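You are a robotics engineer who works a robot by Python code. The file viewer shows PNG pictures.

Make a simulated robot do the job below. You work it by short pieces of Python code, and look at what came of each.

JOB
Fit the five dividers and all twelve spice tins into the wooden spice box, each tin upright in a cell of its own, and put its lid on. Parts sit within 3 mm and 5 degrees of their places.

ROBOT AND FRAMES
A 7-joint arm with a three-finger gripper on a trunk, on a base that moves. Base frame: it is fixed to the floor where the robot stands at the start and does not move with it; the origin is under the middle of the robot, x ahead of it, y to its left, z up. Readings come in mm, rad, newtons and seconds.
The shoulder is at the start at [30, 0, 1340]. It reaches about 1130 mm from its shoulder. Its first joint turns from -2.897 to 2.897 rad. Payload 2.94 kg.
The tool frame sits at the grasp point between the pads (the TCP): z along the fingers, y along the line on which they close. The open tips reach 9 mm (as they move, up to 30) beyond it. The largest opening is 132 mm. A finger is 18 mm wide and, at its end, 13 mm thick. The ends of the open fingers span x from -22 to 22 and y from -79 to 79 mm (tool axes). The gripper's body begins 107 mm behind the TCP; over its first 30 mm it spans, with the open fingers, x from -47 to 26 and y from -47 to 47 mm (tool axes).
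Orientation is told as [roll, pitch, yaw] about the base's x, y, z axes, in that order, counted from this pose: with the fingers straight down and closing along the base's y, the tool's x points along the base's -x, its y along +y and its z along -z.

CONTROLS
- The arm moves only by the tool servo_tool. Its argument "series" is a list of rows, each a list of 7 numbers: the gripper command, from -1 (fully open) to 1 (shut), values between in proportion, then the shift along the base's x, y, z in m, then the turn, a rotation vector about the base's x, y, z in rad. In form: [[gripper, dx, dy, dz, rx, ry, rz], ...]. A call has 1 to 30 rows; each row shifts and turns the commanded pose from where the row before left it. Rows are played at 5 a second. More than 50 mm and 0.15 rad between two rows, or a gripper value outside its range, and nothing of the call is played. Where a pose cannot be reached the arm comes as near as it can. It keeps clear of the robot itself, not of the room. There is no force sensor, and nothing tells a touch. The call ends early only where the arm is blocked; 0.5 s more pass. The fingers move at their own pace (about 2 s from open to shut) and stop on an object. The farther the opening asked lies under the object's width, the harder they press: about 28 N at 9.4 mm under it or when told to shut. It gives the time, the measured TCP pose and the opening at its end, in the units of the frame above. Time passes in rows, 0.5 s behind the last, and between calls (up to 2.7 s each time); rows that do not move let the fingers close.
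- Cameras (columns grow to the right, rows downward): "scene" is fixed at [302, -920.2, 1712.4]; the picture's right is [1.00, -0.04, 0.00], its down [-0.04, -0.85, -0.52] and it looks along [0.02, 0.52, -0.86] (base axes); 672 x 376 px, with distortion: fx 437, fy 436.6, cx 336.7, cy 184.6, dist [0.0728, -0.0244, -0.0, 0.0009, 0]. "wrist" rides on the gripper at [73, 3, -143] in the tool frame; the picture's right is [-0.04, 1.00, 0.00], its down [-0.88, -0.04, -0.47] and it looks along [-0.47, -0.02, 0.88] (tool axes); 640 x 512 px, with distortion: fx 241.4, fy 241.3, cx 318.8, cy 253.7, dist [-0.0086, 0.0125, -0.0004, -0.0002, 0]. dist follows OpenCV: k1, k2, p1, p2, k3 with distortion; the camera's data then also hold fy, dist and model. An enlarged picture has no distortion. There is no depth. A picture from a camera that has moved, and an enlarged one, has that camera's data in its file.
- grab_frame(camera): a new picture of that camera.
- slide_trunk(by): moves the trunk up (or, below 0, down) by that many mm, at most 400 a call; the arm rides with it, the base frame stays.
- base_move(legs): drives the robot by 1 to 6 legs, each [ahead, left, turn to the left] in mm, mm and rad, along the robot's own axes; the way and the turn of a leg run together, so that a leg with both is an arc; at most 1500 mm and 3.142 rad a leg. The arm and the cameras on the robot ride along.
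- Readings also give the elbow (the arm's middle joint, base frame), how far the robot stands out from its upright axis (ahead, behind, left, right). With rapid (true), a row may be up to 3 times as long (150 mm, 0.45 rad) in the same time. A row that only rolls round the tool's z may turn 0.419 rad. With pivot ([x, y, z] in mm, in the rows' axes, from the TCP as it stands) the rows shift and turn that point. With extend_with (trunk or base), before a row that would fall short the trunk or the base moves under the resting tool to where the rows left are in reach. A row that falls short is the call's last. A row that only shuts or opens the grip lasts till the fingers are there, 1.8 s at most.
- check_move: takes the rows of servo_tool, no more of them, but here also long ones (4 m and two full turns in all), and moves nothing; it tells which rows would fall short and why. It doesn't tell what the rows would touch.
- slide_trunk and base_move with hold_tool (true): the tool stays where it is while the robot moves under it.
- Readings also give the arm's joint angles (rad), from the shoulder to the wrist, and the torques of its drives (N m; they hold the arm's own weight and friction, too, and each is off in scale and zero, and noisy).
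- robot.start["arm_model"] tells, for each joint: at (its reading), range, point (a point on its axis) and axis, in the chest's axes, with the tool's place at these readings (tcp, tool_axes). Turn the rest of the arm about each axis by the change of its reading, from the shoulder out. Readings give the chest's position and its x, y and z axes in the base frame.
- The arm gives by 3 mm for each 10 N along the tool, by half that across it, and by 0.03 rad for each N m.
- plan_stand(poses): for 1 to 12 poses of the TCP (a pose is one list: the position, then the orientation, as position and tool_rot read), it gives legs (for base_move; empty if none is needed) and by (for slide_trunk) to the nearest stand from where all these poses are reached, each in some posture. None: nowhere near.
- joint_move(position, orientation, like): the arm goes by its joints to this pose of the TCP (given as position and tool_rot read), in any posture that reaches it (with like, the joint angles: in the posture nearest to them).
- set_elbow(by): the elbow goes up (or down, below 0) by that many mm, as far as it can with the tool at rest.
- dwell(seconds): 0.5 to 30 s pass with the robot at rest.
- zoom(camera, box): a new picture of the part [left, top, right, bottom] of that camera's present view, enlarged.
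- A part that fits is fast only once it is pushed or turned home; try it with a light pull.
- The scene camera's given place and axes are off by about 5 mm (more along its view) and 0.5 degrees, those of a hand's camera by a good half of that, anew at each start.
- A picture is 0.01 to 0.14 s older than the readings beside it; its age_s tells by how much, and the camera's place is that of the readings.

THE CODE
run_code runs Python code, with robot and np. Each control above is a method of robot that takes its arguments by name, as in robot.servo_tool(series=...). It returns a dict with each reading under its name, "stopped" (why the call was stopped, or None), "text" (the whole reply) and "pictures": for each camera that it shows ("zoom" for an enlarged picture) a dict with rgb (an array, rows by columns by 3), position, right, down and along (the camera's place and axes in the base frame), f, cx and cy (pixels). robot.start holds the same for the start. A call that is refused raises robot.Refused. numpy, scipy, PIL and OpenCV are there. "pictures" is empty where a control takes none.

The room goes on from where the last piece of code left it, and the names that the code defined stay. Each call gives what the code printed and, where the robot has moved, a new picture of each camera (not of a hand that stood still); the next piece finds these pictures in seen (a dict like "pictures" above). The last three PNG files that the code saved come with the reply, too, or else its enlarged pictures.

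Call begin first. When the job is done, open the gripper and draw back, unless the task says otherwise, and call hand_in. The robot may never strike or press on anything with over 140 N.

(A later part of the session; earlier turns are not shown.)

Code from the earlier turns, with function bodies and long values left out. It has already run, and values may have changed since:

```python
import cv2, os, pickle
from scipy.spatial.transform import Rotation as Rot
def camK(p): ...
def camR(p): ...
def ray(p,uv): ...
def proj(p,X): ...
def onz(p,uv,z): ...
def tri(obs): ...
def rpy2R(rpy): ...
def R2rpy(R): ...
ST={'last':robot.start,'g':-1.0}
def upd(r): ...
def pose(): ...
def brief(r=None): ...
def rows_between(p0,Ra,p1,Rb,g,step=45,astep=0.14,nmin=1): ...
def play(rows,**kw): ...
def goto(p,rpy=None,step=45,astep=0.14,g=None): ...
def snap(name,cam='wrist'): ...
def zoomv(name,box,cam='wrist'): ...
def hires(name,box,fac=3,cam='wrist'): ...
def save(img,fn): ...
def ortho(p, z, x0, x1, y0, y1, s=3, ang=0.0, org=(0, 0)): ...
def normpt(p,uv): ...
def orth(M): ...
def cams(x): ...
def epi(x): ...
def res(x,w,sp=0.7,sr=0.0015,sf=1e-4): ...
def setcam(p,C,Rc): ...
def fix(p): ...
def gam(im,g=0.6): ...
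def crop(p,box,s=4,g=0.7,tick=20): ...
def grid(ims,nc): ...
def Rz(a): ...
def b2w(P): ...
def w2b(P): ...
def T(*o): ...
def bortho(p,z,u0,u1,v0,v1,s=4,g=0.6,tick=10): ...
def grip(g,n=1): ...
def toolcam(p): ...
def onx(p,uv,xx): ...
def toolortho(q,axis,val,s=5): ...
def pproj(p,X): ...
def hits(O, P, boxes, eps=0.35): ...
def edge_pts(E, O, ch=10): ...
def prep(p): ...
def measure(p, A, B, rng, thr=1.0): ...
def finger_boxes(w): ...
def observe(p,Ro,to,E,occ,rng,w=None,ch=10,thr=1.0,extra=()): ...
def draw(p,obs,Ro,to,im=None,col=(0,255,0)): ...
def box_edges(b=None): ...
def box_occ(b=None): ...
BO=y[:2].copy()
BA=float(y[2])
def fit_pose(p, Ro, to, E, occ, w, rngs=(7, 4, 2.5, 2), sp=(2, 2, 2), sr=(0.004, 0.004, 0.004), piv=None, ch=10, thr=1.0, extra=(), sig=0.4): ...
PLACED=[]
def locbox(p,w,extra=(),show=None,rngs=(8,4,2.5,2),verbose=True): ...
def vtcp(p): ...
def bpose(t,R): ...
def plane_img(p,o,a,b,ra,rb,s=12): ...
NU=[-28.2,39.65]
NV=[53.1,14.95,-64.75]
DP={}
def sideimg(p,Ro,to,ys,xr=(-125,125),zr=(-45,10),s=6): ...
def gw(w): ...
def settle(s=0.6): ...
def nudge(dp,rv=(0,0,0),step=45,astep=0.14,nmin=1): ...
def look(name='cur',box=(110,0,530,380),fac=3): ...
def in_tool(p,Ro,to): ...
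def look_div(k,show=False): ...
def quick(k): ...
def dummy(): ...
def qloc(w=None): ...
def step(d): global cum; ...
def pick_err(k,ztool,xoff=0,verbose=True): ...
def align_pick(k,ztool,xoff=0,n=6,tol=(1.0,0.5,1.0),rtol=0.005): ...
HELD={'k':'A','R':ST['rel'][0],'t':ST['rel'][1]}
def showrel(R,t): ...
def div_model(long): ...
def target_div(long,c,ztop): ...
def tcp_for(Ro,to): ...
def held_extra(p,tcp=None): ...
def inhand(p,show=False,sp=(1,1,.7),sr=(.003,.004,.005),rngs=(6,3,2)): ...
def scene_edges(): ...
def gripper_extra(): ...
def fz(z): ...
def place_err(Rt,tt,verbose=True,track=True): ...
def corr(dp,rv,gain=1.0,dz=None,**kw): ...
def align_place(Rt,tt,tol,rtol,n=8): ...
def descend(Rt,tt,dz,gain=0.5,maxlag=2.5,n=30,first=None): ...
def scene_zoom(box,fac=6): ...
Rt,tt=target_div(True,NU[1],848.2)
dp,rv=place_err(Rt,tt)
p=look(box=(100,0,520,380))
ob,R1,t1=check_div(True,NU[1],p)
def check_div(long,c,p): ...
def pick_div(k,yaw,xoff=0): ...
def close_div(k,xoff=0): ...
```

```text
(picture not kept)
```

```python
close_div('B')
t,R=tcp_for(*target_div(True,NU[0],960));goto(t,R,step=30,astep=0.1)
t,R=tcp_for(*target_div(True,NU[0],918));goto(t,R,step=20);brief()
p=look(box=(265,0,385,395),fac=3);R1,t1,qq=inhand(p,True);print('held',showrel(R1,t1),qq);HELD['R'],HELD['t']=R1,t1
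print(align_place(*target_div(True,NU[0],899),(1,0.7,1.5),(.008,.01,.008),n=4))
```

```text
t 173.4 pos [407.4, -324.1, 863.0] rot [-0.004, 0.0, -0.299] w 5.9 stop None q [0.712, 0.632, 0.735, 1.55, -0.002, 0.218, -0.414]
err [ 0.4  -0.21 -2.41] [ 1.1  1.  -3.4] [ 0.03  1.   40.  ]
closed (array([-0.39, -0.2 , 12.91]), array([-1.1,  1.7,  3.4]))
held (array([ 0.09, -0.15, 12.66]), array([-1. ,  3.3,  3.1])) (0.10662424316849625, 0.9333333333333333, 75)
t 181.7 pos [263.8, -514.7, 931.7] rot [0.001, -0.006, 1.262] w 5.9 stop None q [1.148, 0.602, 0.635, 1.475, 0.007, 0.429, -2.417]
held (array([-0.64, -0.02, 12.87]), array([-1. ,  2.6,  2.2])) (0.15182882017487723, 0.8666666666666667, 75)
z 918.1 err [  0.31  -0.74 -19.09] [-2.2 -7.2  3.6] slip [ 0.11 -0.01  0.19] [-0.  -1.1  0.2] q[0.16 0.95] box [-1.2 -1.2  0.1]
z 901.4 err [-0.28 -0.42 -2.4 ] [-5.6 -0.2 -5.1] slip [ 0.1  -0.01  0.15] [-0.  -1.1  0.2] q[0.16 0.96] box [-1.7 -0.7 -0.4]
z 899.6 err [ 0.71 -0.26 -0.56] [2.  0.2 3.6] slip [ 0.1  -0.    0.12] [ 0.  -1.2  0.2] q[0.16 0.95] box [-0.8 -0.9 -0.2]
True
at 185 s; pictures: scene, wrist, c.png
```

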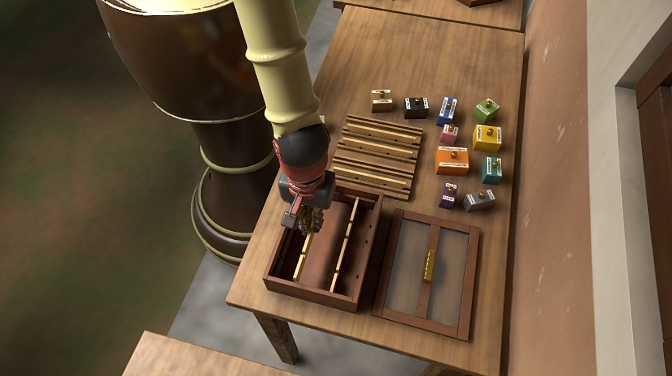

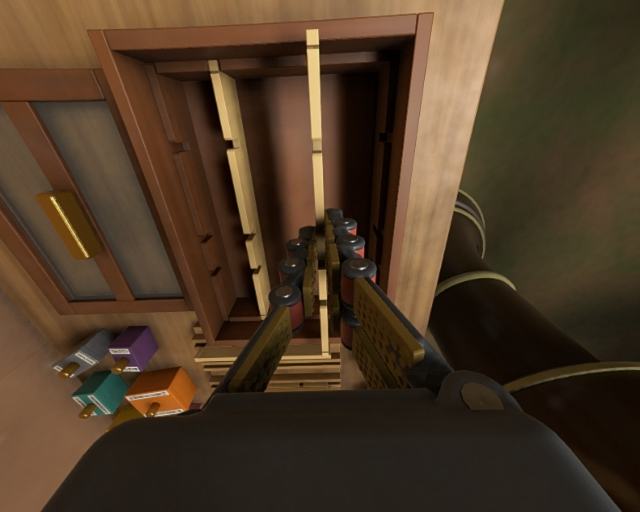

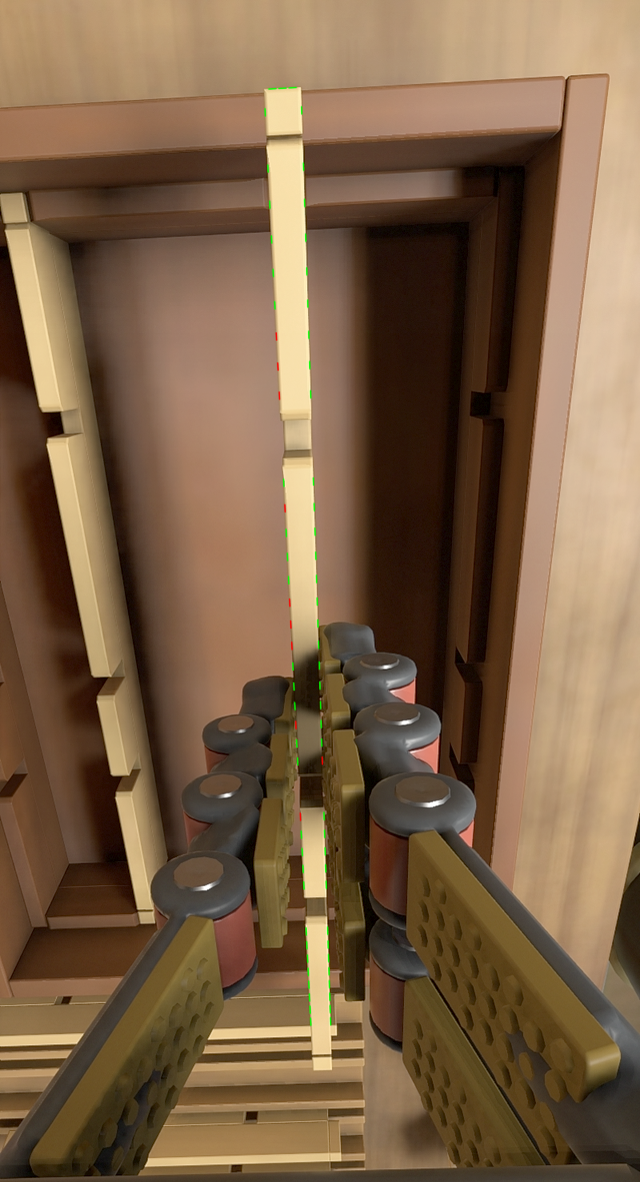

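```python
ok=descend(*target_div(True,NU[0],890),2.5)
if ok: ok=descend(*target_div(True,NU[0],869),7)
if ok: ok=align_place(*target_div(True,NU[0],868.5),(0.7,0.45,1.2),(.008,.012,.006),n=5) or True
if ok: ok=descend(*target_div(True,NU[0],861),2)
if ok: ok=descend(*target_div(True,NU[0],849),3,gain=0.3,maxlag=3.5)
print(ok);dummy()
```

```text
z 899.6 err [ 0.7  -0.37 -9.64] [2.3 0.4 3.5] slip [ 0.1  -0.    0.12] [ 0.  -1.2  0.1] q[0.16 0.95] box [-0.9 -1.  -0.2]
z 897.4 err [ 0.09  0.41 -7.43] [ 1.5 -0.8 -5.3] slip [0.1  0.   0.11] [ 0.  -1.2  0.2] q[0.18 0.96] box [-1.7 -0.3 -0.2]
z 894.9 err [ 0.31 -0.19 -4.86] [-1.4 -3.1 -7.7] slip [0.09 0.   0.11] [ 0.  -1.   0.1] q[0.18 0.96] box [-2.1 -1.   0.2]
z 891.7 err [ 0.38 -0.74 -1.7 ] [ 1.3 -2.2  3.5] slip [0.09 0.01 0.09] [ 0.  -1.   0.1] q[0.19 0.96] box [-1.8 -0.9  1.3]
z 890.6 err [-0.58  0.14 -0.56] [-2.6  3.8  2.8] slip [0.09 0.01 0.11] [ 0. -1.  0.] q[0.19 0.95] box [-2.5 -1.5 -0. ]
z 890.5 err [ -0.54   0.11 -21.45] [-2.1  5.3  3.3] slip [0.09 0.01 0.1 ] [ 0. -1.  0.] q[0.19 0.95] box [-2.2 -1.6  0.1]
z 883.4 err [ -1.05  -0.74 -14.42] [-1.   5.2  3.2] slip [0.11 0.02 0.12] [-0. -1. -0.] q[0.2  0.96] box [-1.8 -2.2  0.1]
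z 875.3 err [ 0.49 -0.21 -6.27] [-2.8  2.9  1.4] slip [0.16 0.02 0.13] [-0.  -0.9 -0.1] q[0.2  0.96] box [ 0.1 -0.5  1. ]
z 870.0 err [ 0.22 -0.06 -0.99] [-1.6 -3.8  1.8] slip [0.14 0.02 0.16] [-0.  -1.  -0.1] q[0.21 0.96] box [-0.1 -0.9 -0.4]
z 869.1 err [ 0.28 -0.17 -0.08] [-1.7 -3.3  1.8] slip [0.14 0.02 0.16] [-0. -1. -0.] q[0.19 0.96] box [-1.7 -0.5  0.7]
z 869.1 err [ 0.26 -0.14 -0.57] [-1.7 -3.3  1.8] slip [0.14 0.02 0.16] [-0. -1. -0.] q[0.19 0.96] box [-1.7 -0.5  0.7]
z 869.1 err [ 0.28 -0.14 -8.06] [-1.8 -3.4  1.9] slip [0.14 0.02 0.16] [-0. -1.  0.] q[0.2  0.97] box [-1.7 -0.5  0.8]
z 867.2 err [ 0.19 -0.23 -6.18] [ 3.9  5.  -6.7] slip [0.14 0.02 0.16] [-0.  -1.   0.1] q[0.19 0.96] box [-0.3  0.3 -0.8]
z 865.3 err [-0.32 -0.51 -4.34] [ 3.9 -0.8 -3.3] slip [0.15 0.02 0.16] [-0.  -1.   0.1] q[0.2  0.96] box [-0.9 -0.6  0.4]
z 863.5 err [ 0.08  0.4  -2.51] [ 1.9 -1.4  0.5] slip [0.12 0.02 0.16] [-0.  -1.1  0.8] q[0.19 0.96] box [-1.7 -0.  -0.3]
z 861.2 err [-0.06 -0.03 -0.21] [ 1.6 -1.7  0.1] slip [0.12 0.02 0.1 ] [-0.  -1.1  0.7] q[0.17 0.97] box [-0.1 -1.6 -0.2]
z 861.2 err [ -0.09  -0.01 -12.23] [ 1.7 -1.7 -0.1] slip [0.11 0.01 0.09] [-0.  -1.1  0.6] q[0.18 0.97] box [-0.2 -1.6 -0.2]
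z 858.8 err [-0.08 -0.46 -9.82] [ 2.6 -2.1  1. ] slip [-0.1  -0.04 -0.62] [ 0.  -0.   0.9] q[0.1  0.97] box [-0.8 -0.7 -0.4]
z 856.2 err [-0.26  0.38 -7.23] [ 3.2 -1.9  0.2] slip [-0.23 -0.07 -0.96] [0.  0.6 0.8] q[0.14 0.97] box [-0.6  0.2  0.9]
z 853.2 err [-0.04 -0.52 -4.23] [ 2.9 -0.5  0.9] slip [-0.2  -0.07 -0.94] [0.  0.6 0.9] q[0.14 0.97] box [-1.3 -0.7  0.4]
z 850.5 err [-0.03  0.67 -1.48] [-8.8  5.4  0.8] slip [-0.22 -0.1  -0.97] [0.  0.6 0.5] q[0.15 0.97] box [-0.6 -0.4 -0.4]
z 849.3 err [-0.03  0.04 -0.29] [0.3 5.2 0.9] slip [-0.2  -0.09 -0.97] [0.  0.6 0.3] q[0.15 0.97] box [-1.3 -0.1  0.4]
True
at 206 s; pictures: scene, wrist, z.png
```

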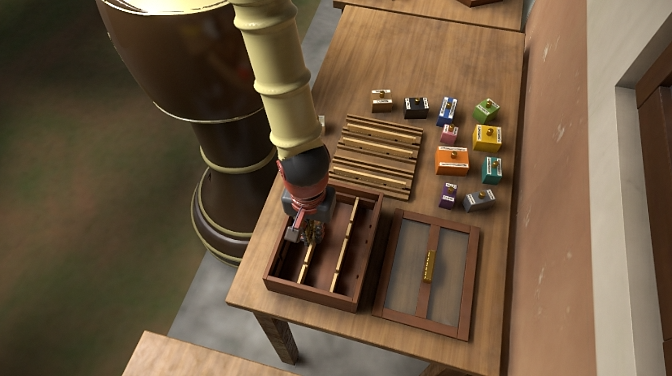

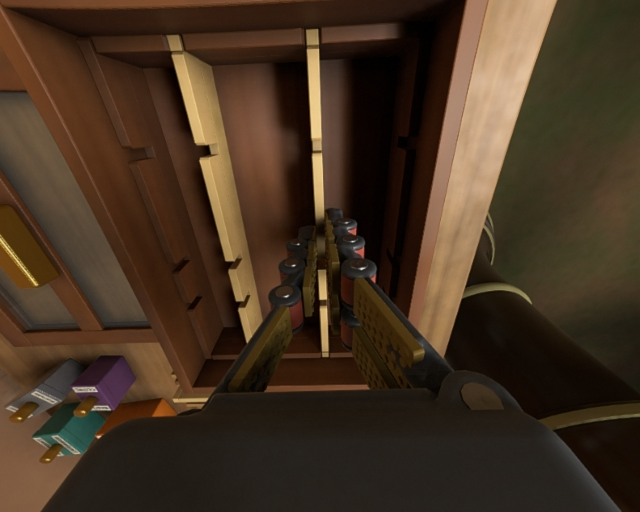

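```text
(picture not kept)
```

```python
def seat_release(long,c,push=3.0):
    Rt,tt=target_div(long,c,848.5)
    nudge([0,0,-push],step=1.5);place_err(Rt,tt);print(ST['last']['joint torques'])
    nudge([0,0,push-0.7]);place_err(Rt,tt)
    grip(gw(17),3);nudge([0,0,30],step=10);nudge([0,0,70])
    PLACED.append(([c-3,-117,812],[c+3,117,848.5]) if long else ([-86,c-3,812],[86,c+3,848.5]))
seat_release(True,NU[0])
p=look(box=(100,0,520,380),fac=2);locbox(p,17);check_div(True,NU[1],p)
goto(b2w([20,100,990]),[0,0,BA+0.6])
pick_div('S1',BA+0.004,xoff=5.7);dummy()
```

```text
z 849.3 err [-0.02  0.11 -0.76] [0.1 5.8 0.9] slip [-0.2  -0.11 -1.01] [0.  0.7 0.5] q[0.14 0.97] box [-1.2 -0.1  0.4]
[1.67, -32.39, -13.01, -7.43, -0.1, -0.09, -0.37]
z 849.3 err [-0.02  0.23 -0.77] [0.  4.7 0.9] slip [-0.2  -0.09 -1.  ] [0.  0.6 0.4] q[0.14 0.97] box [-1.2 -0.1  0.5]
loc: dC [1.582 0.152 0.208] dr(mrad) [-0.184  3.32  -0.976] q [  0.07   0.98 108.  ]
divider at [ 39.64  -0.05 850.21] [ 4.3  0.9 -1.3] [ 0.18  0.97 87.  ]
err [-1.62 -0.27 -5.21] [-2.8 -0.   0.8] [ 0.11  1.   62.  ]
err [0.66 0.38 0.28] [-0.1  0.9  0.7] [ 0.06  1.   62.  ]
at 220 s; pictures: scene, wrist, z.png
```

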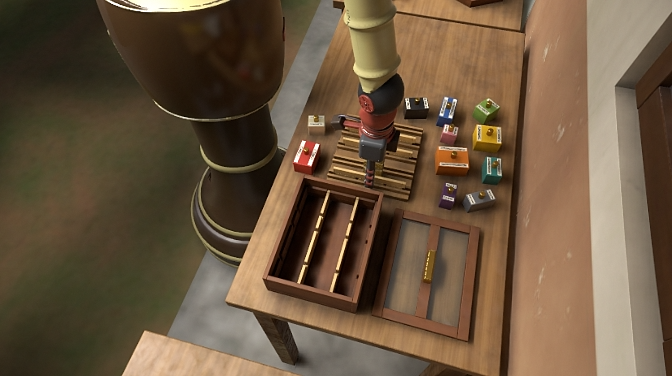

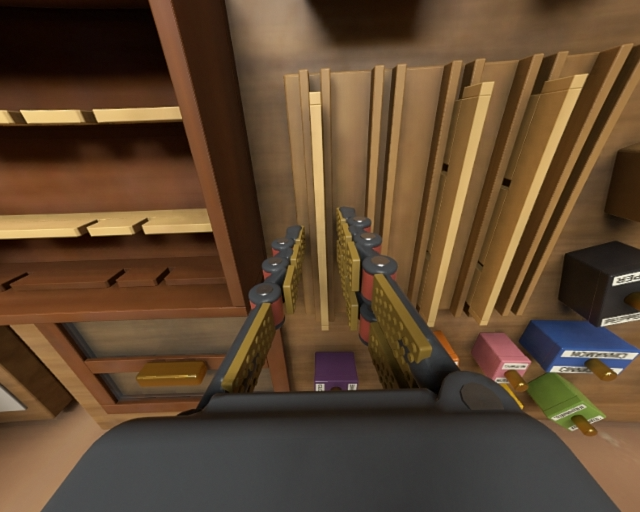

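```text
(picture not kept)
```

```python
def scene_fit(Ro,to,E,occ,box,show=True,sp=(1,1,1),sr=(.005,.005,.003)):
    ps=scene_zoom(box)
    # re-anchor on the box (it may have shifted)
    Rb=Rz(BA);tb=np.r_[BO,0];ex=gripper_extra()+[(Ro,to,occ)]
    R2,t2,ob0,q0=fit_pose(ps,Rb,tb,scene_edges(),box_occ()+PLACED,None,rngs=(5,3,2),sp=(2,2,.05),sr=(1e-4,1e-4,.01),piv=b2w([0,0,850]),extra=ex)
    print('scene: box shift',np.round((t2-tb)@Rb,2),np.round(Rot.from_matrix(R2@Rb.T).as_rotvec()*1000,1),np.round(q0,2))
    setcam(ps,Rb@R2.T@(ps['position']-t2)+tb,Rb@R2.T@camR(ps).T)
    R1,t1,ob,q=fit_pose(ps,Ro,to,E,occ,None,rngs=(4,2.5,2),sp=sp,sr=sr,ch=5,extra=gripper_extra()+[(Rb,tb,box_occ())])
    print('scene: obj delta',np.round((t1-to)@Rb,2),np.round(Rot.from_matrix(R1@Ro.T).as_rotvec()@Rb*1000,1),np.round(q,2))
    if show: save(draw(ps,ob,R1,t1,draw(ps,ob0,Rb,tb),(0,255,255)),'d.png')
close_div('S1',5.7)
c=NV[2]
t,R=tcp_for(*target_div(False,c,955));goto(t,R,step=30,astep=0.1)
t,R=tcp_for(*target_div(False,c,918));goto(t,R,step=20);brief()
p=look(box=(265,0,385,395),fac=3);R1,t1,qq=inhand(p,True);print('held',showrel(R1,t1),qq);HELD['R'],HELD['t']=R1,t1
print(align_place(*target_div(False,c,900),(0.7,1,1.5),(.008,.01,.008),n=4))
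scene_fit(*ST['obj'],*div_model(False),[258,170,392,315])
```

```text
t 222.1 pos [398.0, -370.5, 860.3] rot [-0.004, 0.0, -0.305] w 6.2 stop None q [0.785, 0.675, 0.724, 1.477, -0.012, 0.258, -0.469]
err [ 0.51 -0.19  0.52] [ 4.3 -0.2  1. ] [ 0.04  1.   37.  ]
closed (array([ 5.19, -0.15,  9.98]), array([-4.3, -0.3, -1. ]))
held (array([ 5.07, -0.1 ,  9.99]), array([-4.3, -2. , -0.7])) (0.09539354920967229, 0.8783783783783784, 74)
t 229.0 pos [276.2, -583.9, 927.0] rot [-0.007, 0.002, -0.306] w 6.2 stop None q [1.171, 0.723, 0.569, 1.299, -0.01, 0.543, -0.857]
held (array([ 5.04, -0.07,  9.91]), array([-4.3,  0. , -0.5])) (0.1819352603861295, 0.972972972972973, 74)
z 917.6 err [  0.68  -1.38 -17.63] [ 0.7 -5.5 -1.5] slip [ 0.04 -0.05 -0.1 ] [-0.   0.7  0.2] q[0.18 0.99] box [-2.4 -0.3  1.2]
z 903.2 err [-0.27 -0.58 -3.25] [3.4 1.5 5.9] slip [ 0.03 -0.04 -0.09] [0.  0.8 0.1] q[0.15 1.  ] box [-1.5 -1.5 -0.5]
z 901.2 err [ 0.12 -0.74 -1.25] [ 1.5  2.5 -3.6] slip [ 0.04 -0.04 -0.07] [0.  0.8 0.1] q[0.14 0.99] box [-2.  -1.4  0.3]
True
scene: box shift [ 0.09 -0.19  0.01] [ 0.   0.  -1.7] [ 0.24  0.91 53.  ]
scene: obj delta [-0.37 -0.5  -0.14] [ 0.1 -0.3  0.3] [ 0.19  0.94 17.  ]
at 232 s; pictures: scene, wrist, c.png, d.png
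```

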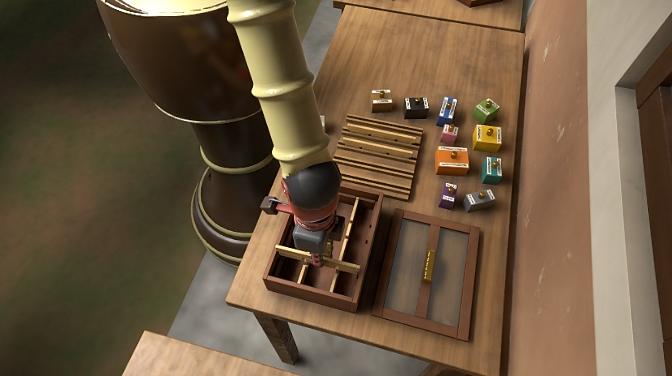

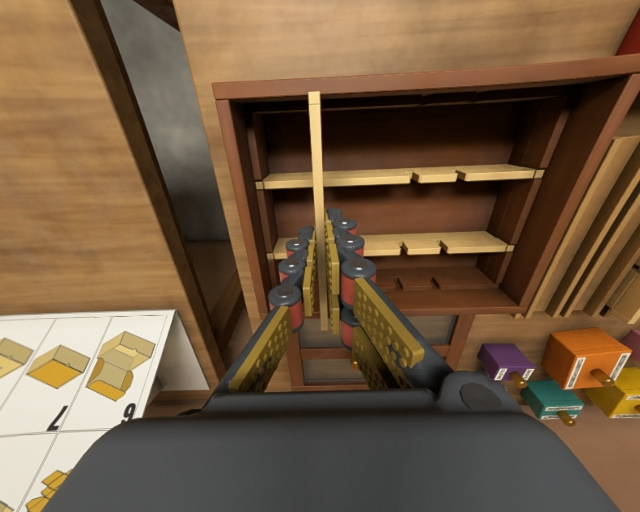

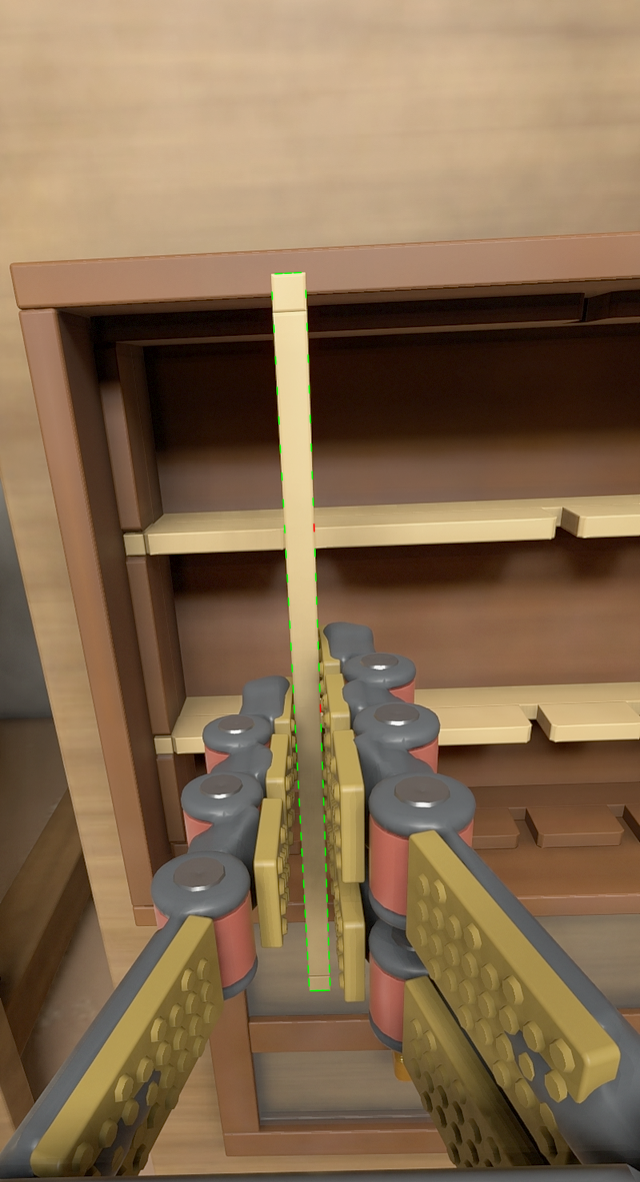

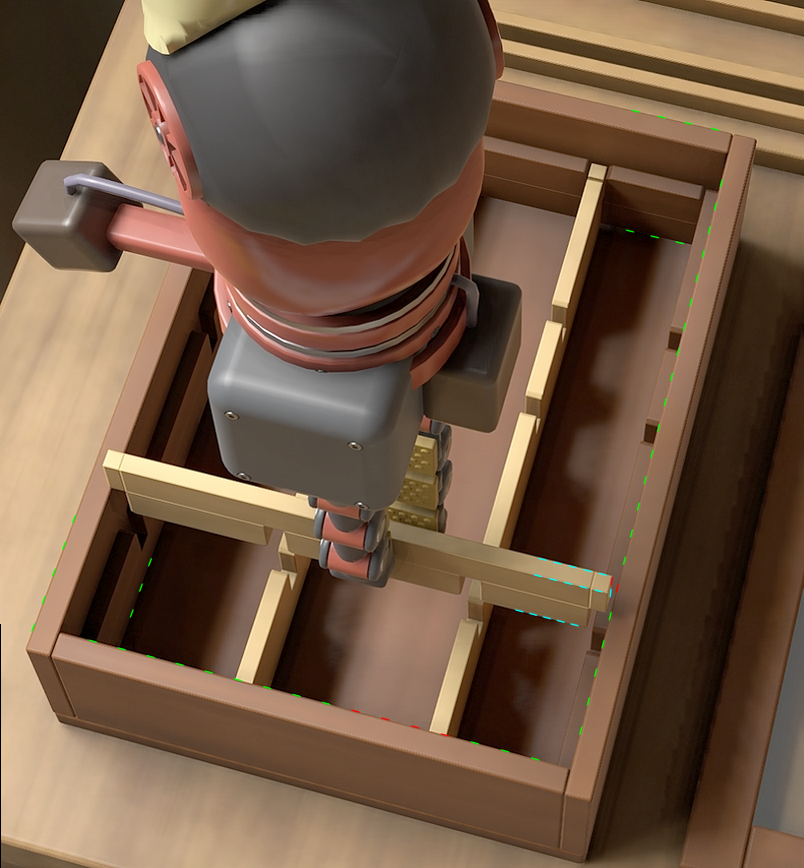

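```python
def insert_short(c):
    ok=descend(*target_div(False,c,890),2.5)
    if ok: ok=descend(*target_div(False,c,886.5),4)
    if ok: ok=descend(*target_div(False,c,880),3)
    if ok: ok=descend(*target_div(False,c,869),6)
    if ok: align_place(*target_div(False,c,868.5),(0.4,0.7,1.2),(.01,.008,.006),n=5)
    if ok: ok=descend(*target_div(False,c,861),2)
    if ok: ok=descend(*target_div(False,c,849.6),3,gain=0.3,maxlag=3.5)
    return ok
print(insert_short(c));dummy()
```

```text
z 900.9 err [  0.35  -0.49 -10.91] [ 0.1  5.5 -4. ] slip [ 0.04 -0.04 -0.08] [0.  0.8 0.1] q[0.14 0.99] box [-1.2 -1.   0.8]
z 899.1 err [ 0.01 -0.64 -9.12] [ 1.3  0.8 -2.6] slip [ 0.04 -0.04 -0.06] [0.  0.8 0.1] q[0.15 0.99] box [-0.6 -1.1  0.3]
z 896.3 err [-0.29 -0.03 -6.27] [ 0.1 -0.6  6.3] slip [ 0.04 -0.04 -0.05] [0.  0.8 0.1] q[0.14 1.  ] box [-1.  -0.9  0.9]
z 893.1 err [-0.29  0.1  -3.15] [-1.4 -1.7 -2.3] slip [ 0.03 -0.04 -0.03] [0.  0.9 0.1] q[0.16 1.  ] box [-1.7 -1.4 -0.6]
z 891.0 err [ 0.54  0.12 -0.96] [-0.5 -1.6 -2.8] slip [ 0.04 -0.03 -0.05] [0.  0.9 0.1] q[0.16 1.  ] box [-0.4 -1.4  0.2]
z 890.1 err [-0.1  -0.21 -0.1 ] [-0.4 -2.4  4.3] slip [ 0.03 -0.03 -0.05] [0.  0.9 0.1] q[0.17 1.  ] box [-0.5 -0.3 -0.2]
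z 890.1 err [-0.41 -0.26 -3.61] [-0.3 -2.8  5.8] slip [ 0.02 -0.03 -0.04] [0.  0.9 0.1] q[0.16 1.  ] box [-0.7 -0.4 -0.2]
z 886.2 err [-0.36 -0.08  0.29] [-1.8 -2.6  6.1] slip [ 0.06 -0.03 -0.1 ] [0.  0.9 0.1] q[0.17 1.  ] box [-0.4 -1.7  0.6]
z 886.2 err [-0.38 -0.06 -6.22] [-1.8 -2.6  6.1] slip [ 0.06 -0.03 -0.1 ] [0.  0.9 0.1] q[0.18 1.  ] box [-0.3 -1.6  0.6]
z 883.9 err [ 0.23  0.22 -3.93] [-5.3  4.6 -2.6] slip [ 0.03 -0.03 -0.17] [0.  0.7 0.1] q[0.16 1.  ] box [-0.7 -0.8 -0.1]
z 881.2 err [-0.54 -0.06 -1.17] [-5.2  5.4 -2.8] slip [ 0.11 -0.02 -0.29] [0.  0.5 0.1] q[0.17 1.  ] box [-1.4 -0.4  0.6]
z 880.0 err [-0.24 -0.67 -0.05] [ 6.1 -2.5 -2.6] slip [ 0.1  -0.03 -0.3 ] [0.  0.6 0.1] q[0.19 1.  ] box [-1.4 -0.5 -0.7]
z 880.0 err [ -0.22  -0.69 -11.04] [ 6.1 -2.5 -2.6] slip [ 0.1  -0.03 -0.3 ] [0.  0.6 0.1] q[0.19 1.  ] box [-1.5 -0.5 -0.7]
z 872.4 err [-1.17  0.56 -3.43] [ 6.  -4.5 -2.4] slip [-1.06 -0.04  0.61] [0.  2.5 0.2] q[0.21 1.  ] box [-1.4 -0.7  0.1]
z 869.9 err [ 0.49  0.91 -0.85] [-7.3  2.5  6.3] slip [-0.03 -0.03 -0.2 ] [ 0.   0.6 -0. ] q[0.2 1. ] box [-0.7 -2.4 -0.1]
z 868.7 err [0.57 0.36 0.31] [-0.   2.9  0.3] slip [-0.04 -0.03 -0.19] [0.  0.7 1.5] q[0.2 1. ] box [-0.3 -0.9  0.2]
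z 868.7 err [ 0.56  0.35 -0.22] [0.1 2.9 0.4] slip [-0.04 -0.03 -0.19] [0.  0.7 1.5] q[0.2 1. ] box [-0.3 -1.   0.2]
z 868.8 err [-0.19  0.17 -0.35] [ 1.8 -6.2  0.1] slip [ 0.01 -0.03 -0.19] [0.  0.8 1.1] q[0.18 1.  ] box [-1.5 -1.   0.2]
z 868.8 err [-0.27  0.13 -7.79] [ 1.9 -6.2 -0.2] slip [ 0.03 -0.03 -0.2 ] [0.  0.7 0.8] q[0.19 1.  ] box [-1.5 -1.   0.1]
z 866.9 err [-0.23  0.05 -5.91] [-1.   0.5 -0.5] slip [ 0.01 -0.03 -0.2 ] [0.  0.8 0.6] q[0.19 1.  ] box [-1.1 -2.  -0. ]
z 866.2 err [ 0.39 -0.92 -5.21] [ 2.8  7.4 -0.8] slip [-0.02 -0.04 -0.19] [0.  0.8 0.2] q[0.21 1.  ] box [-0.8 -1.5 -0. ]
z 864.5 err [-0.19 -0.12 -3.47] [-0.2  3.6  0.9] slip [-0.   -0.04 -0.21] [0.  0.8 0.5] q[0.19 1.  ] box [-0.1 -1.  -0.1]
z 861.4 err [-0.06 -0.26 -0.45] [ 1.5 -5.7  0.7] slip [ 0.01 -0.03 -0.2 ] [0.  0.9 0.3] q[0.19 1.  ] box [-0.2 -2.   0.1]
z 861.5 err [ -0.11  -0.19 -11.87] [ 1.5 -5.6  0.3] slip [ 0.02 -0.03 -0.21] [0.  0.8 0.3] q[0.19 1.  ] box [-0.2 -1.9  0.1]
z 858.5 err [-0.03 -0.22 -8.87] [ 1.7 -5.5  0.4] slip [ 0.01 -0.03 -0.19] [0.  0.9 0.3] q[0.2 1. ] box [ 0.  -1.4 -0.4]
z 855.4 err [ 0.6 -0.5 -5.8] [4.3 7.7 0.1] slip [ 0.02 -0.02 -0.21] [0.  0.8 0.4] q[0.18 1.  ] box [-0.3 -2.2 -0.4]
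z 851.8 err [ 0.24  0.05 -2.17] [-1.4 -0.2  0.3] slip [ 0.02 -0.02 -0.18] [0.  0.5 0.4] q[0.18 1.  ] box [-0.2 -0.7  0.3]
z 849.8 err [ 0.3 -0.  -0.2] [-1.6  0.2  0.2] slip [ 0.02 -0.02 -0.18] [0.  0.4 0.3] q[0.17 1.  ] box [-0.8 -1.4  1.7]
True
at 258 s; pictures: scene, wrist, z.png
```

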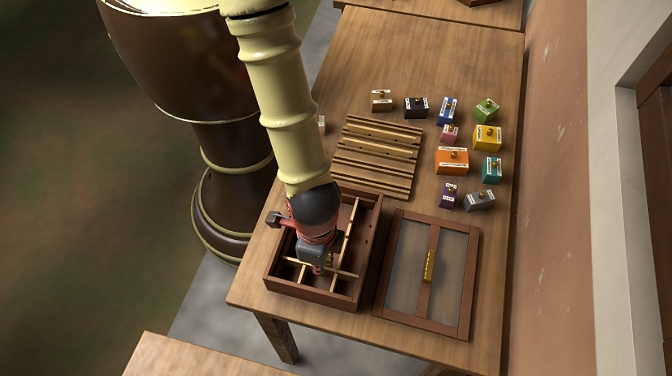

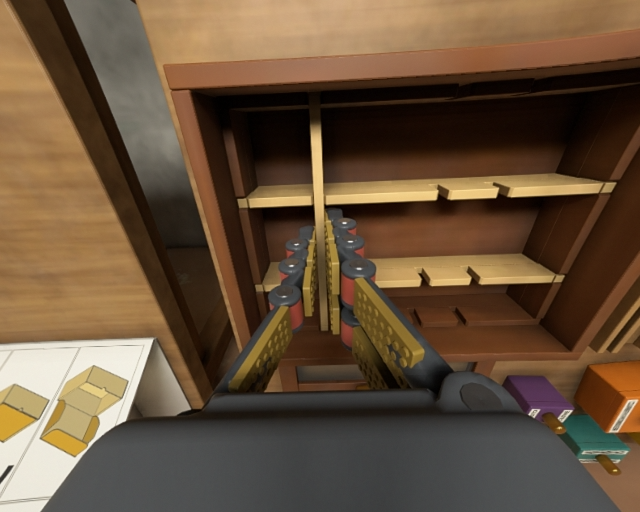

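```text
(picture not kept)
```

```python
seat_release(False,NV[2],3.5)
pick_div('S3',BA+0.004,xoff=5.7)
close_div('S3',5.7)
c=NV[1]
t,R=tcp_for(*target_div(False,c,955));goto(t,R,step=30,astep=0.1)
t,R=tcp_for(*target_div(False,c,918));goto(t,R,step=20);brief()
p=look(box=(265,0,385,395),fac=3);R1,t1,qq=inhand(p);print('held',showrel(R1,t1),qq);HELD['R'],HELD['t']=R1,t1
print(align_place(*target_div(False,c,899),(0.7,1,1.5),(.008,.01,.008),n=4))
os.remove('c.png');dummy()
```

```text
z 848.7 err [ 0.05  0.48 -0.22] [-2.1 -1.1  0.6] slip [-0.02 -0.01 -0.16] [0.  0.6 0.4] q[0.16 1.  ] box [-0.8 -0.6  1.2]
[-0.78, -39.33, -15.55, -11.96, -0.11, -0.78, -0.2]
z 848.8 err [ 0.04  0.46 -0.27] [-1.6 -1.2  0.6] slip [-0.01 -0.01 -0.17] [0.  0.6 0.4] q[0.16 1.  ] box [-0.8 -0.7  1.2]
err [ 1.19  0.1  -4.  ] [-1.  -4.4 -5.6] [ 0.13  1.   62.  ]
err [-0.25  0.81  0.41] [-3.4  3.3  3.3] [ 0.1  1.  62. ]
err [0.01 0.03 0.17] [ 3.2  3.9 -5.4] [ 0.11  1.   62.  ]
t 275.4 pos [439.6, -239.5, 860.1] rot [-0.002, -0.001, -0.298] w 6.0 stop None q [0.531, 0.578, 0.803, 1.571, -0.014, 0.183, -0.218]
err [ 1.06 -0.15  0.59] [3.9 1.  0.2] [ 0.07  1.   37.  ]
closed (array([ 4.65, -0.12,  9.9 ]), array([-4. ,  2.6, -0.2]))
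held (array([ 4.57, -0.08,  9.85]), array([-4. , -0.7, -0.4])) (0.2789963034127728, 0.8783783783783784, 74)
t 282.6 pos [299.8, -507.1, 927.4] rot [-0.005, 0.004, -0.304] w 6.0 stop None q [1.082, 0.602, 0.658, 1.436, -0.01, 0.442, -0.768]
held (array([ 4.55, -0.06,  9.92]), array([-4. ,  1.6, -0.5])) (0.12046347493929332, 0.9594594594594594, 74)
z 918.2 err [  0.73  -2.43 -19.21] [ 1.2 -8.  -2.1] slip [ 0.03 -0.05 -0.08] [0.  0.8 0.2] q[0.15 0.97] box [-0.5 -0.8  0.1]
z 900.0 err [ 1.19 -0.13 -1.02] [-2.5 -0.7 -2.5] slip [ 0.04 -0.06 -0.08] [0.  0.7 0. ] q[0.17 0.99] box [-1.2 -1.5  0.6]
z 899.3 err [ 1.07  0.58 -0.33] [-2.  -0.7 -2.3] slip [ 0.03 -0.05 -0.1 ] [0.  0.9 0.1] q[0.16 0.99] box [-1.1 -1.1  0.4]
z 899.3 err [ 0.09  0.31 -0.34] [-2.  -0.7 -2.3] slip [ 0.03 -0.05 -0.1 ] [0.  0.9 0. ] q[0.15 0.99] box [-0.5 -1.5  0.7]
True
at 287 s; pictures: scene, wrist, z.png
```

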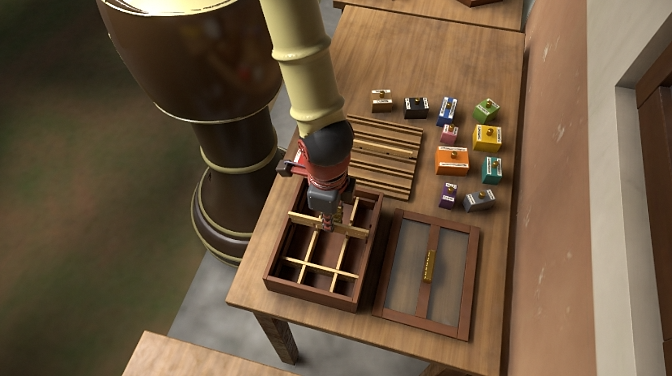

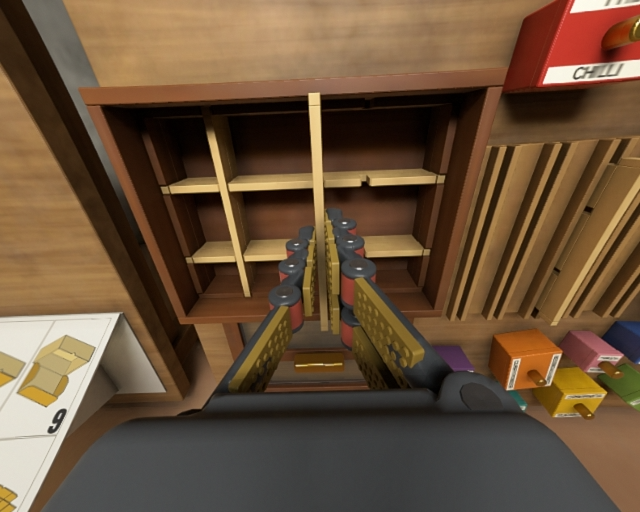

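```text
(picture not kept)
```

```python
print(insert_short(c));dummy()
```

```text
z 899.3 err [ 0.07  0.28 -9.34] [-1.9 -0.8 -2.4] slip [ 0.03 -0.05 -0.09] [ 0.   0.9 -0. ] q[0.15 1.  ] box [-0.5 -1.5  0.6]
z 897.1 err [ 0.26 -0.46 -7.07] [6.3 0.4 6.2] slip [ 0.03 -0.05 -0.08] [ 0.   0.8 -0. ] q[0.17 0.99] box [ 0.4 -0.2  0.3]
z 894.9 err [ 0.27 -0.5  -4.9 ] [ 5.5 -0.7 -2.5] slip [ 0.04 -0.05 -0.06] [ 0.   0.9 -0. ] q[0.17 1.  ] box [-1.8 -1.3  0.4]
z 891.0 err [-0.04  2.3  -1.  ] [-10.8   4.7  -1.7] slip [ 0.01 -0.04 -0.05] [0.  1.  0.1] q[0.18 0.99] box [-1.  1.  1.]
z 891.2 err [ 0.07 -0.22 -1.21] [ 2.1  5.1 -2.5] slip [ 0.02 -0.04 -0.05] [0.  0.8 0. ] q[0.17 0.99] box [-0.4  0.2 -0.7]
z 890.3 err [ 0.14 -0.29 -0.35] [ 3.3 -4.5  6. ] slip [ 0.04 -0.05 -0.06] [ 0.   0.9 -0.1] q[0.2  0.99] box [-0.6 -1.4  0.1]
z 890.3 err [ 0.12 -0.28 -3.85] [ 3.3 -4.5  6. ] slip [ 0.04 -0.05 -0.07] [ 0.   0.9 -0. ] q[0.2  0.99] box [-0.6 -1.5  0.1]
z 885.9 err [0.72 0.99 0.58] [ 0.2  3.4 -3.1] slip [ 0.04 -0.04 -0.07] [ 0.  1. -0.] q[0.19 0.99] box [-1.2 -0.9  1.6]
z 885.9 err [ 0.73  0.97 -5.92] [ 0.1  3.6 -3.3] slip [ 0.03 -0.04 -0.07] [ 0.   1.  -0.2] q[0.19 0.99] box [-1.2 -0.8  1.6]
z 883.5 err [ 0.56 -0.82 -3.53] [ 0.5  2.3 -3.3] slip [-0.01 -0.04 -0.17] [ 0.   0.8 -0.3] q[0.18 0.99] box [-0.8 -0.3 -0.1]
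z 880.2 err [ 0.53 -0.12 -0.22] [-0.2  0.9  5.5] slip [ 0.03 -0.04 -0.19] [ 0.   0.9 -0.3] q[0.19 0.99] box [-0.7 -1.4 -0. ]
z 880.2 err [  0.53  -0.1  -11.21] [-0.2  0.9  5.6] slip [ 0.03 -0.04 -0.19] [ 0.   0.8 -0.2] q[0.21 0.99] box [-0.7 -1.3 -0. ]
z 873.9 err [-0.59  0.67 -4.86] [-1.2 -0.6  5.3] slip [-0.95 -0.05  0.53] [ 0.   2.4 -0.1] q[0.27 1.  ] box [ 0.3 -1.  -0.5]
z 870.0 err [ 0.39  0.23 -0.98] [-1.2 -0.1 -3.8] slip [-0.02 -0.04 -0.16] [ 0.   0.8 -0.2] q[0.19 0.99] box [-0.9 -0.2 -0.2]
z 868.7 err [-0.52 -1.05  0.28] [-0.7  0.3 -2.8] slip [ 0.05 -0.03 -0.19] [0.  0.8 0.1] q[0.19 0.97] box [-1.3  0.2 -0.6]
z 868.7 err [-0.5  -1.05 -0.23] [-0.8  0.3 -2.7] slip [ 0.05 -0.03 -0.19] [0.  0.8 0.2] q[0.19 0.99] box [-1.3  0.4 -0.6]
z 868.8 err [ 0.13  0.1  -0.29] [-2.  -0.3 -3.2] slip [-0.03 -0.02 -0.16] [0.  0.9 0.3] q[0.19 0.99] box [ 0.  -1.2 -0.2]
z 868.8 err [ 0.16  0.16 -7.8 ] [-2.1 -0.3 -3. ] slip [-0.02 -0.02 -0.16] [0.  0.9 0.3] q[0.19 0.99] box [ 0.  -1.2 -0.2]
z 866.6 err [-0.63  0.04 -5.58] [6.3 0.9 5.5] slip [ 0.12 -0.03 -0.26] [0.  0.8 0.2] q[0.22 0.97] box [-1.3 -0.3  0.2]
z 863.0 err [ 0.61  1.83 -2.  ] [-4.8  1.5  4.9] slip [-0.01 -0.03 -0.19] [ 0.   0.9 -0.5] q[0.18 0.99] box [-0.5  0.7  0.5]
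z 863.1 err [-1.31 -0.1  -2.07] [ 1.   0.8 -0.8] slip [-0.01 -0.04 -0.18] [0.  0.8 1.5] q[0.2 1. ] box [-0.5  0.3 -1. ]
z 861.5 err [ 0.41 -0.52 -0.49] [ 6.8 -0.8  0.4] slip [-0.   -0.04 -0.19] [0.  0.8 2. ] q[0.19 1.  ] box [-0.7 -0.8 -0.3]
z 861.5 err [  0.4   -0.54 -11.85] [ 7.1 -0.9  0.4] slip [-0.   -0.04 -0.19] [0.  0.8 2. ] q[0.19 1.  ] box [-0.6 -0.9 -0.2]
z 856.6 err [ 0.45  0.41 -6.95] [-1.8 -2.5  0.8] slip [ 0.01 -0.03 -0.18] [0.  0.7 1.3] q[0.19 0.99] box [-0.9  0.3  0.5]
z 855.0 err [ 0.71 -0.04 -5.44] [-1.1 -0.9  0.6] slip [ 0.94 -0.01 -0.91] [ 0.  -0.9  1. ] q[0.19 0.99] box [-1.  -0.2 -0.3]
z 852.3 err [ 0.69 -0.1  -2.73] [-3.2 -3.2  1. ] slip [ 0.85 -0.01 -0.84] [ 0.  -0.8  1.1] q[0.17 0.99] box [-0.8 -0.6 -0.2]
z 849.8 err [-0.08 -0.24 -0.15] [-2.9 -4.4  1. ] slip [ 0.01 -0.02 -0.16] [0.  0.4 1.3] q[0.17 0.99] box [-1.1 -0.9 -0.7]
True
at 312 s; pictures: scene, wrist, z.png
```

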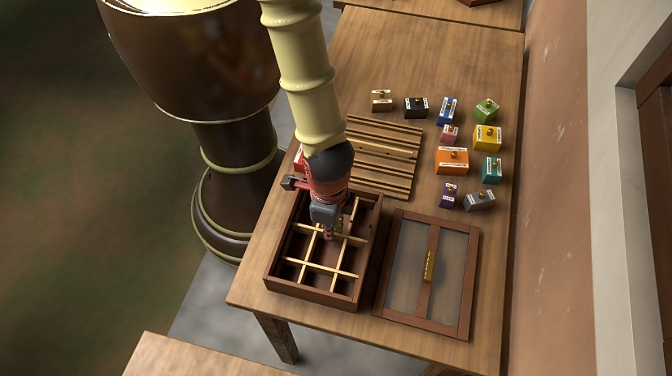

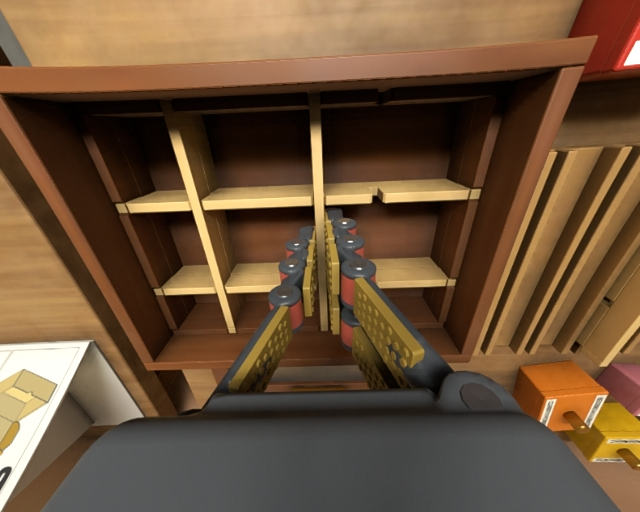

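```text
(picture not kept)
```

```python
seat_release(False,NV[1],3.5)
pick_div('S2',BA+0.004,xoff=5.7)
close_div('S2',5.7)
c=NV[0]
goto(b2w([20,150,985]),[0,0,BA-np.pi/2],step=30,astep=0.1)
t,R=tcp_for(*target_div(False,c,960));goto(t,R,step=30,astep=0.1)
t,R=tcp_for(*target_div(False,c,918));goto(t,R,step=20);brief()
p=look(box=(265,0,385,395),fac=3);R1,t1,qq=inhand(p);print('held',showrel(R1,t1),qq);HELD['R'],HELD['t']=R1,t1
print(align_place(*target_div(False,c,899),(0.7,1,1.5),(.008,.01,.008),n=4))
os.remove('c.png')
scene_fit(*ST['obj'],*div_model(False),[258,150,392,315])
```

```text
z 848.9 err [-0.13 -0.13 -0.44] [-0.8 -2.1 -0.5] slip [ 0.   -0.06 -0.18] [0.  0.5 0.4] q[0.17 1.  ] box [ 0.3 -0.5  0.1]
[1.58, -34.82, -14.77, -10.41, -0.23, -0.74, -0.14]
z 847.8 err [1.03 1.84 0.66] [ 0.9  4.2 -0.4] slip [ 0.89 -0.05 -0.88] [ 0.  -1.   0.3] q[0.16 0.99] box [0.  0.2 1.7]
err [-2.5  -1.13 -4.67] [ 2.1 -3.  -7.3] [ 0.14  1.   62.  ]
err [1.09 0.49 0.23] [-3.8  1.3  3. ] [ 0.1  1.  65. ]
t 326.8 pos [413.3, -279.2, 860.7] rot [0.004, 0.0, -0.309] w 5.7 stop None q [0.634, 0.572, 0.812, 1.559, 0.023, 0.195, -0.347]
err [ 1.33 -0.05 -0.19] [-3.8  0.5  1. ] [ 0.12  1.   36.  ]
closed (array([-7.02, -0.08, 10.7 ]), array([ 3.8,  1.8, -1. ]))
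held (array([-7.15, -0.09, 10.64]), array([ 4.6, -1.6, -1.4])) (0.3461210196291987, 0.8125, 80)
t 339.1 pos [314.2, -473.9, 927.0] rot [0.007, 0.001, 2.829] w 5.7 stop None q [1.031, 0.548, 0.705, 1.478, -0.007, 0.4, 2.429]
held (array([-7.23, -0.02, 10.47]), array([ 2.1, -0.1, -0.6])) (0.18341812134690824, 0.9358974358974359, 78)
z 918.6 err [  0.18  -0.68 -19.63] [2.6 1.2 8.4] slip [-0.05 -0.06 -0.06] [-1.8  0.8  0.5] q[0.23 0.99] box [-0.6  1.1 -0.4]
z 900.0 err [ 0.19 -0.89 -1.03] [-2.   0.9 -4.8] slip [ 0.06 -0.07 -0.2 ] [-1.7  1.3  0.7] q[0.21 0.96] box [-1.2 -1.7  0.3]
True
scene: box shift [-0.09 -0.18  0.01] [ 0.   0.  -0.1] [ 0.27  0.93 69.  ]
scene: obj delta [ 0.41 -0.16 -0.52] [ 5.1  3.5 -1.3] [ 0.09  0.91 54.  ]
at 341 s; pictures: scene, wrist, d.png
```

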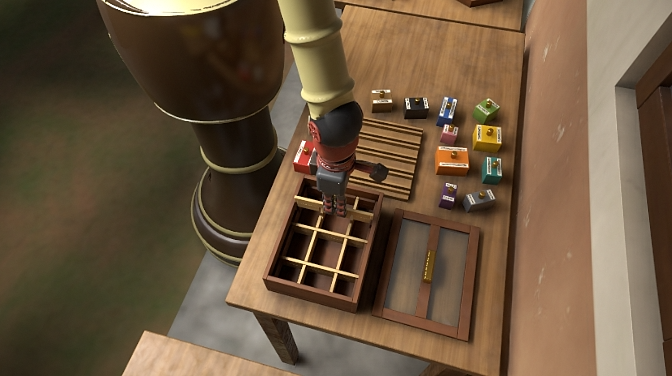

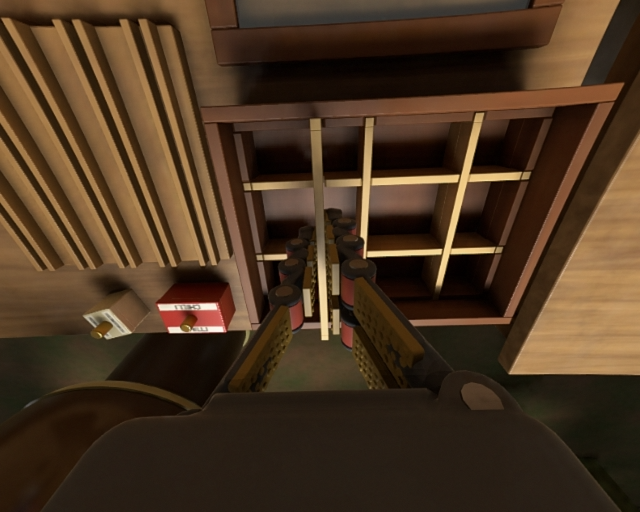

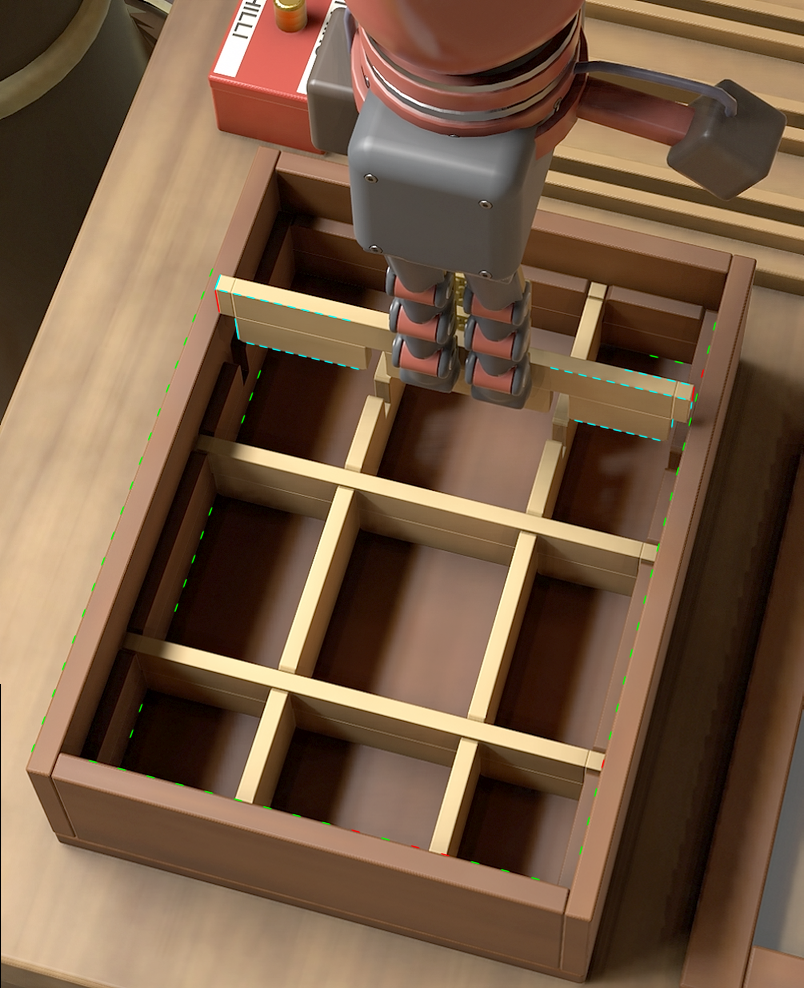

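```python
_td=target_div
def target_div(long,c,z):
    R,t=_td(long,c,z);return R,t+Rz(BA)@[-0.25,0,0]
print(insert_short(c));target_div=_td;os.remove('d.png');dummy()
```

```text
z 900.2 err [  0.17  -0.97 -10.19] [-2.5 -0.1 -4.7] slip [ 0.02 -0.07 -0.17] [-1.7  1.3  0.7] q[0.22 0.96] box [-1.4 -1.5  0.5]
z 898.3 err [ 0.16 -1.14 -8.28] [-1.8  0.4 -4.7] slip [ 0.03 -0.08 -0.19] [-1.7  1.4  0.6] q[0.22 0.99] box [-0.4 -0.6  0. ]
z 895.7 err [-0.29  0.06 -5.67] [6.1 2.  4.1] slip [ 0.09 -0.08 -0.24] [-1.8  1.4  0.7] q[0.23 0.95] box [ 0.4 -0.3  0. ]
z 892.8 err [-0.29  0.01 -2.81] [5.9 1.8 3.8] slip [ 0.12 -0.07 -0.25] [-1.8  1.3  0.5] q[0.24 0.95] box [-0.6 -0.2 -0.2]
z 890.9 err [-0.13 -0.09 -0.86] [-5.6 -3.8 -5.2] slip [ 0.09 -0.07 -0.24] [-1.8  1.3  0.7] q[0.25 0.95] box [-0.6 -0.9  0.2]
z 889.9 err [-0.08 -0.2   0.15] [-4.3 -2.7 -5. ] slip [ 0.08 -0.07 -0.22] [-1.8  1.3  0.7] q[0.25 0.95] box [ 0.2 -0.1  0.5]
z 890.1 err [-0.85 -0.28 -3.58] [-4.4 -3.6 -1.9] slip [ 0.09 -0.07 -0.24] [-1.8  1.3  0.7] q[0.24 0.95] box [-0.5  0.1  0.4]
z 886.9 err [ 0.65  0.95 -0.43] [ 0.6  6.9 -4.7] slip [ 0.02 -0.09 -0.18] [-1.6  1.4  0.8] q[0.22 0.99] box [ 0.5 -0.3  0.1]
z 887.1 err [-0.05  0.93 -7.1 ] [ 0.1  6.  -1.9] slip [ 0.02 -0.09 -0.18] [-1.6  1.4  0.8] q[0.22 0.99] box [-0.3 -0.1  0. ]
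z 884.4 err [ 0.88 -0.38 -4.38] [1.  1.9 4.2] slip [-0.02 -0.08 -0.93] [-2.  -1.8  1. ] q[0.24 0.98] box [-0.6  0.1  0.1]
z 881.0 err [-0.3  -0.01 -1.02] [-0.3  3.1 -4.7] slip [ 0.13 -0.1  -0.19] [-1.7  1.6  1. ] q[0.23 0.97] box [-0.6 -0.7  1.1]
z 879.0 err [-0.17 -0.35  0.96] [-0.1  0.3  4.7] slip [ 0.06 -0.1  -0.13] [-1.7  1.6  1.1] q[0.23 0.96] box [-0.2 -0.7  0.8]
z 878.9 err [-0.21 -0.35 -9.91] [0.3 0.3 4.5] slip [ 0.07 -0.1  -0.15] [-1.7  1.6  1.1] q[0.24 0.96] box [-0.1 -0.8  0.9]
z 873.2 err [ 0.02  0.46 -4.16] [-4.6 -1.1  4.1] slip [-0.12 -0.1  -0.02] [-1.6  1.3  1.2] q[0.25 0.99] box [-0.9  0.2  1.2]
z 868.6 err [0.16 0.6  0.42] [ 0.8 -2.  -4.7] slip [-0.15 -0.1   0.14] [-1.6  1.5  1. ] q[0.23 0.99] box [-0.3  1.2  0.6]
z 868.5 err [0.15 0.46 0.03] [ 2.2 -2.  -4.8] slip [-0.14 -0.09  0.18] [-1.6  1.7  0.9] q[0.25 0.99] box [-0.4  0.9  0.8]
z 868.5 err [ 0.2   0.52 -7.54] [ 1.2 -2.4 -4.9] slip [-0.15 -0.1   0.17] [-1.6  1.4  0.9] q[0.23 0.97] box [-0.4  1.1  0.7]
z 866.9 err [-0.31 -0.26 -5.94] [ 3.8 -3.6 -4.4] slip [-0.2  -0.09  0.21] [-1.4  1.7  0.9] q[0.25 0.97] box [-1.4  0.   1. ]
z 864.4 err [-0.13 -0.35 -3.37] [1.6 4.7 0.4] slip [-0.14 -0.1   1.27] [-1.5  4.9  0.9] q[0.3  0.94] box [-0.4 -0.3  0.3]
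z 863.2 err [ 0.12 -0.21 -2.21] [ 1.8  2.5 -0.4] slip [-0.17 -0.07  0.02] [-1.5  1.1 -0.2] q[0.26 0.97] box [ 0.  -0.6  0.7]
z 861.7 err [-0.37 -0.22 -0.73] [ 1.2 -2.4  2.6] slip [-0.15 -0.05 -1.49] [-1.2 -3.5 -0.5] q[0.22 0.98] box [-0.2 -0.5 -0. ]
z 861.9 err [-0.32 -0.03 -0.92] [ 0.4 -1.2  2.3] slip [-0.13 -0.05 -1.43] [-1.1 -3.8 -0.3] q[0.22 0.98] box [-0.1 -0.2 -0.4]
z 859.3 err [0.84 0.44 1.69] [ 2.5  4.  -0.3] slip [ 0.05 -0.09 -0.08] [-1.8  1.1 -0.4] q[0.25 0.96] box [-0.1 -0.3  0.2]
z 859.4 err [ 0.84  0.4  -9.83] [ 2.7  3.8 -0.3] slip [ 0.05 -0.09 -0.32] [-1.8  0.1 -0.4] q[0.23 0.95] box [ 0.  -0.4  0.3]
z 856.4 err [ 0.04  0.58 -6.82] [ 0.   2.4 -0.3] slip [-0.16 -0.08  0.04] [-1.5  0.9 -0.3] q[0.23 0.96] box [-0.5 -0.7 -0.3]
z 854.1 err [ 0.06  0.42 -4.5 ] [1.8 4.9 0.7] slip [-0.15 -0.08  0.17] [-1.5  1.2  0. ] q[0.26 0.97] box [-0.8 -0.8  0.9]
z 852.0 err [-0.17  0.82 -2.37] [-2.6  1.8 -0.7] slip [-0.17 -0.05  0.14] [-1.   1.  -0.4] q[0.25 0.97] box [-0.6 -1.4 -0.7]
z 848.5 err [-0.23 -0.23  1.07] [-0.3  2.1 -0.7] slip [-0.16 -0.06  0.2 ] [-1.2  1.  -0.2] q[0.26 0.99] box [-0.8 -0.2 -0.4]
True
at 367 s; pictures: scene, wrist, z.png
```

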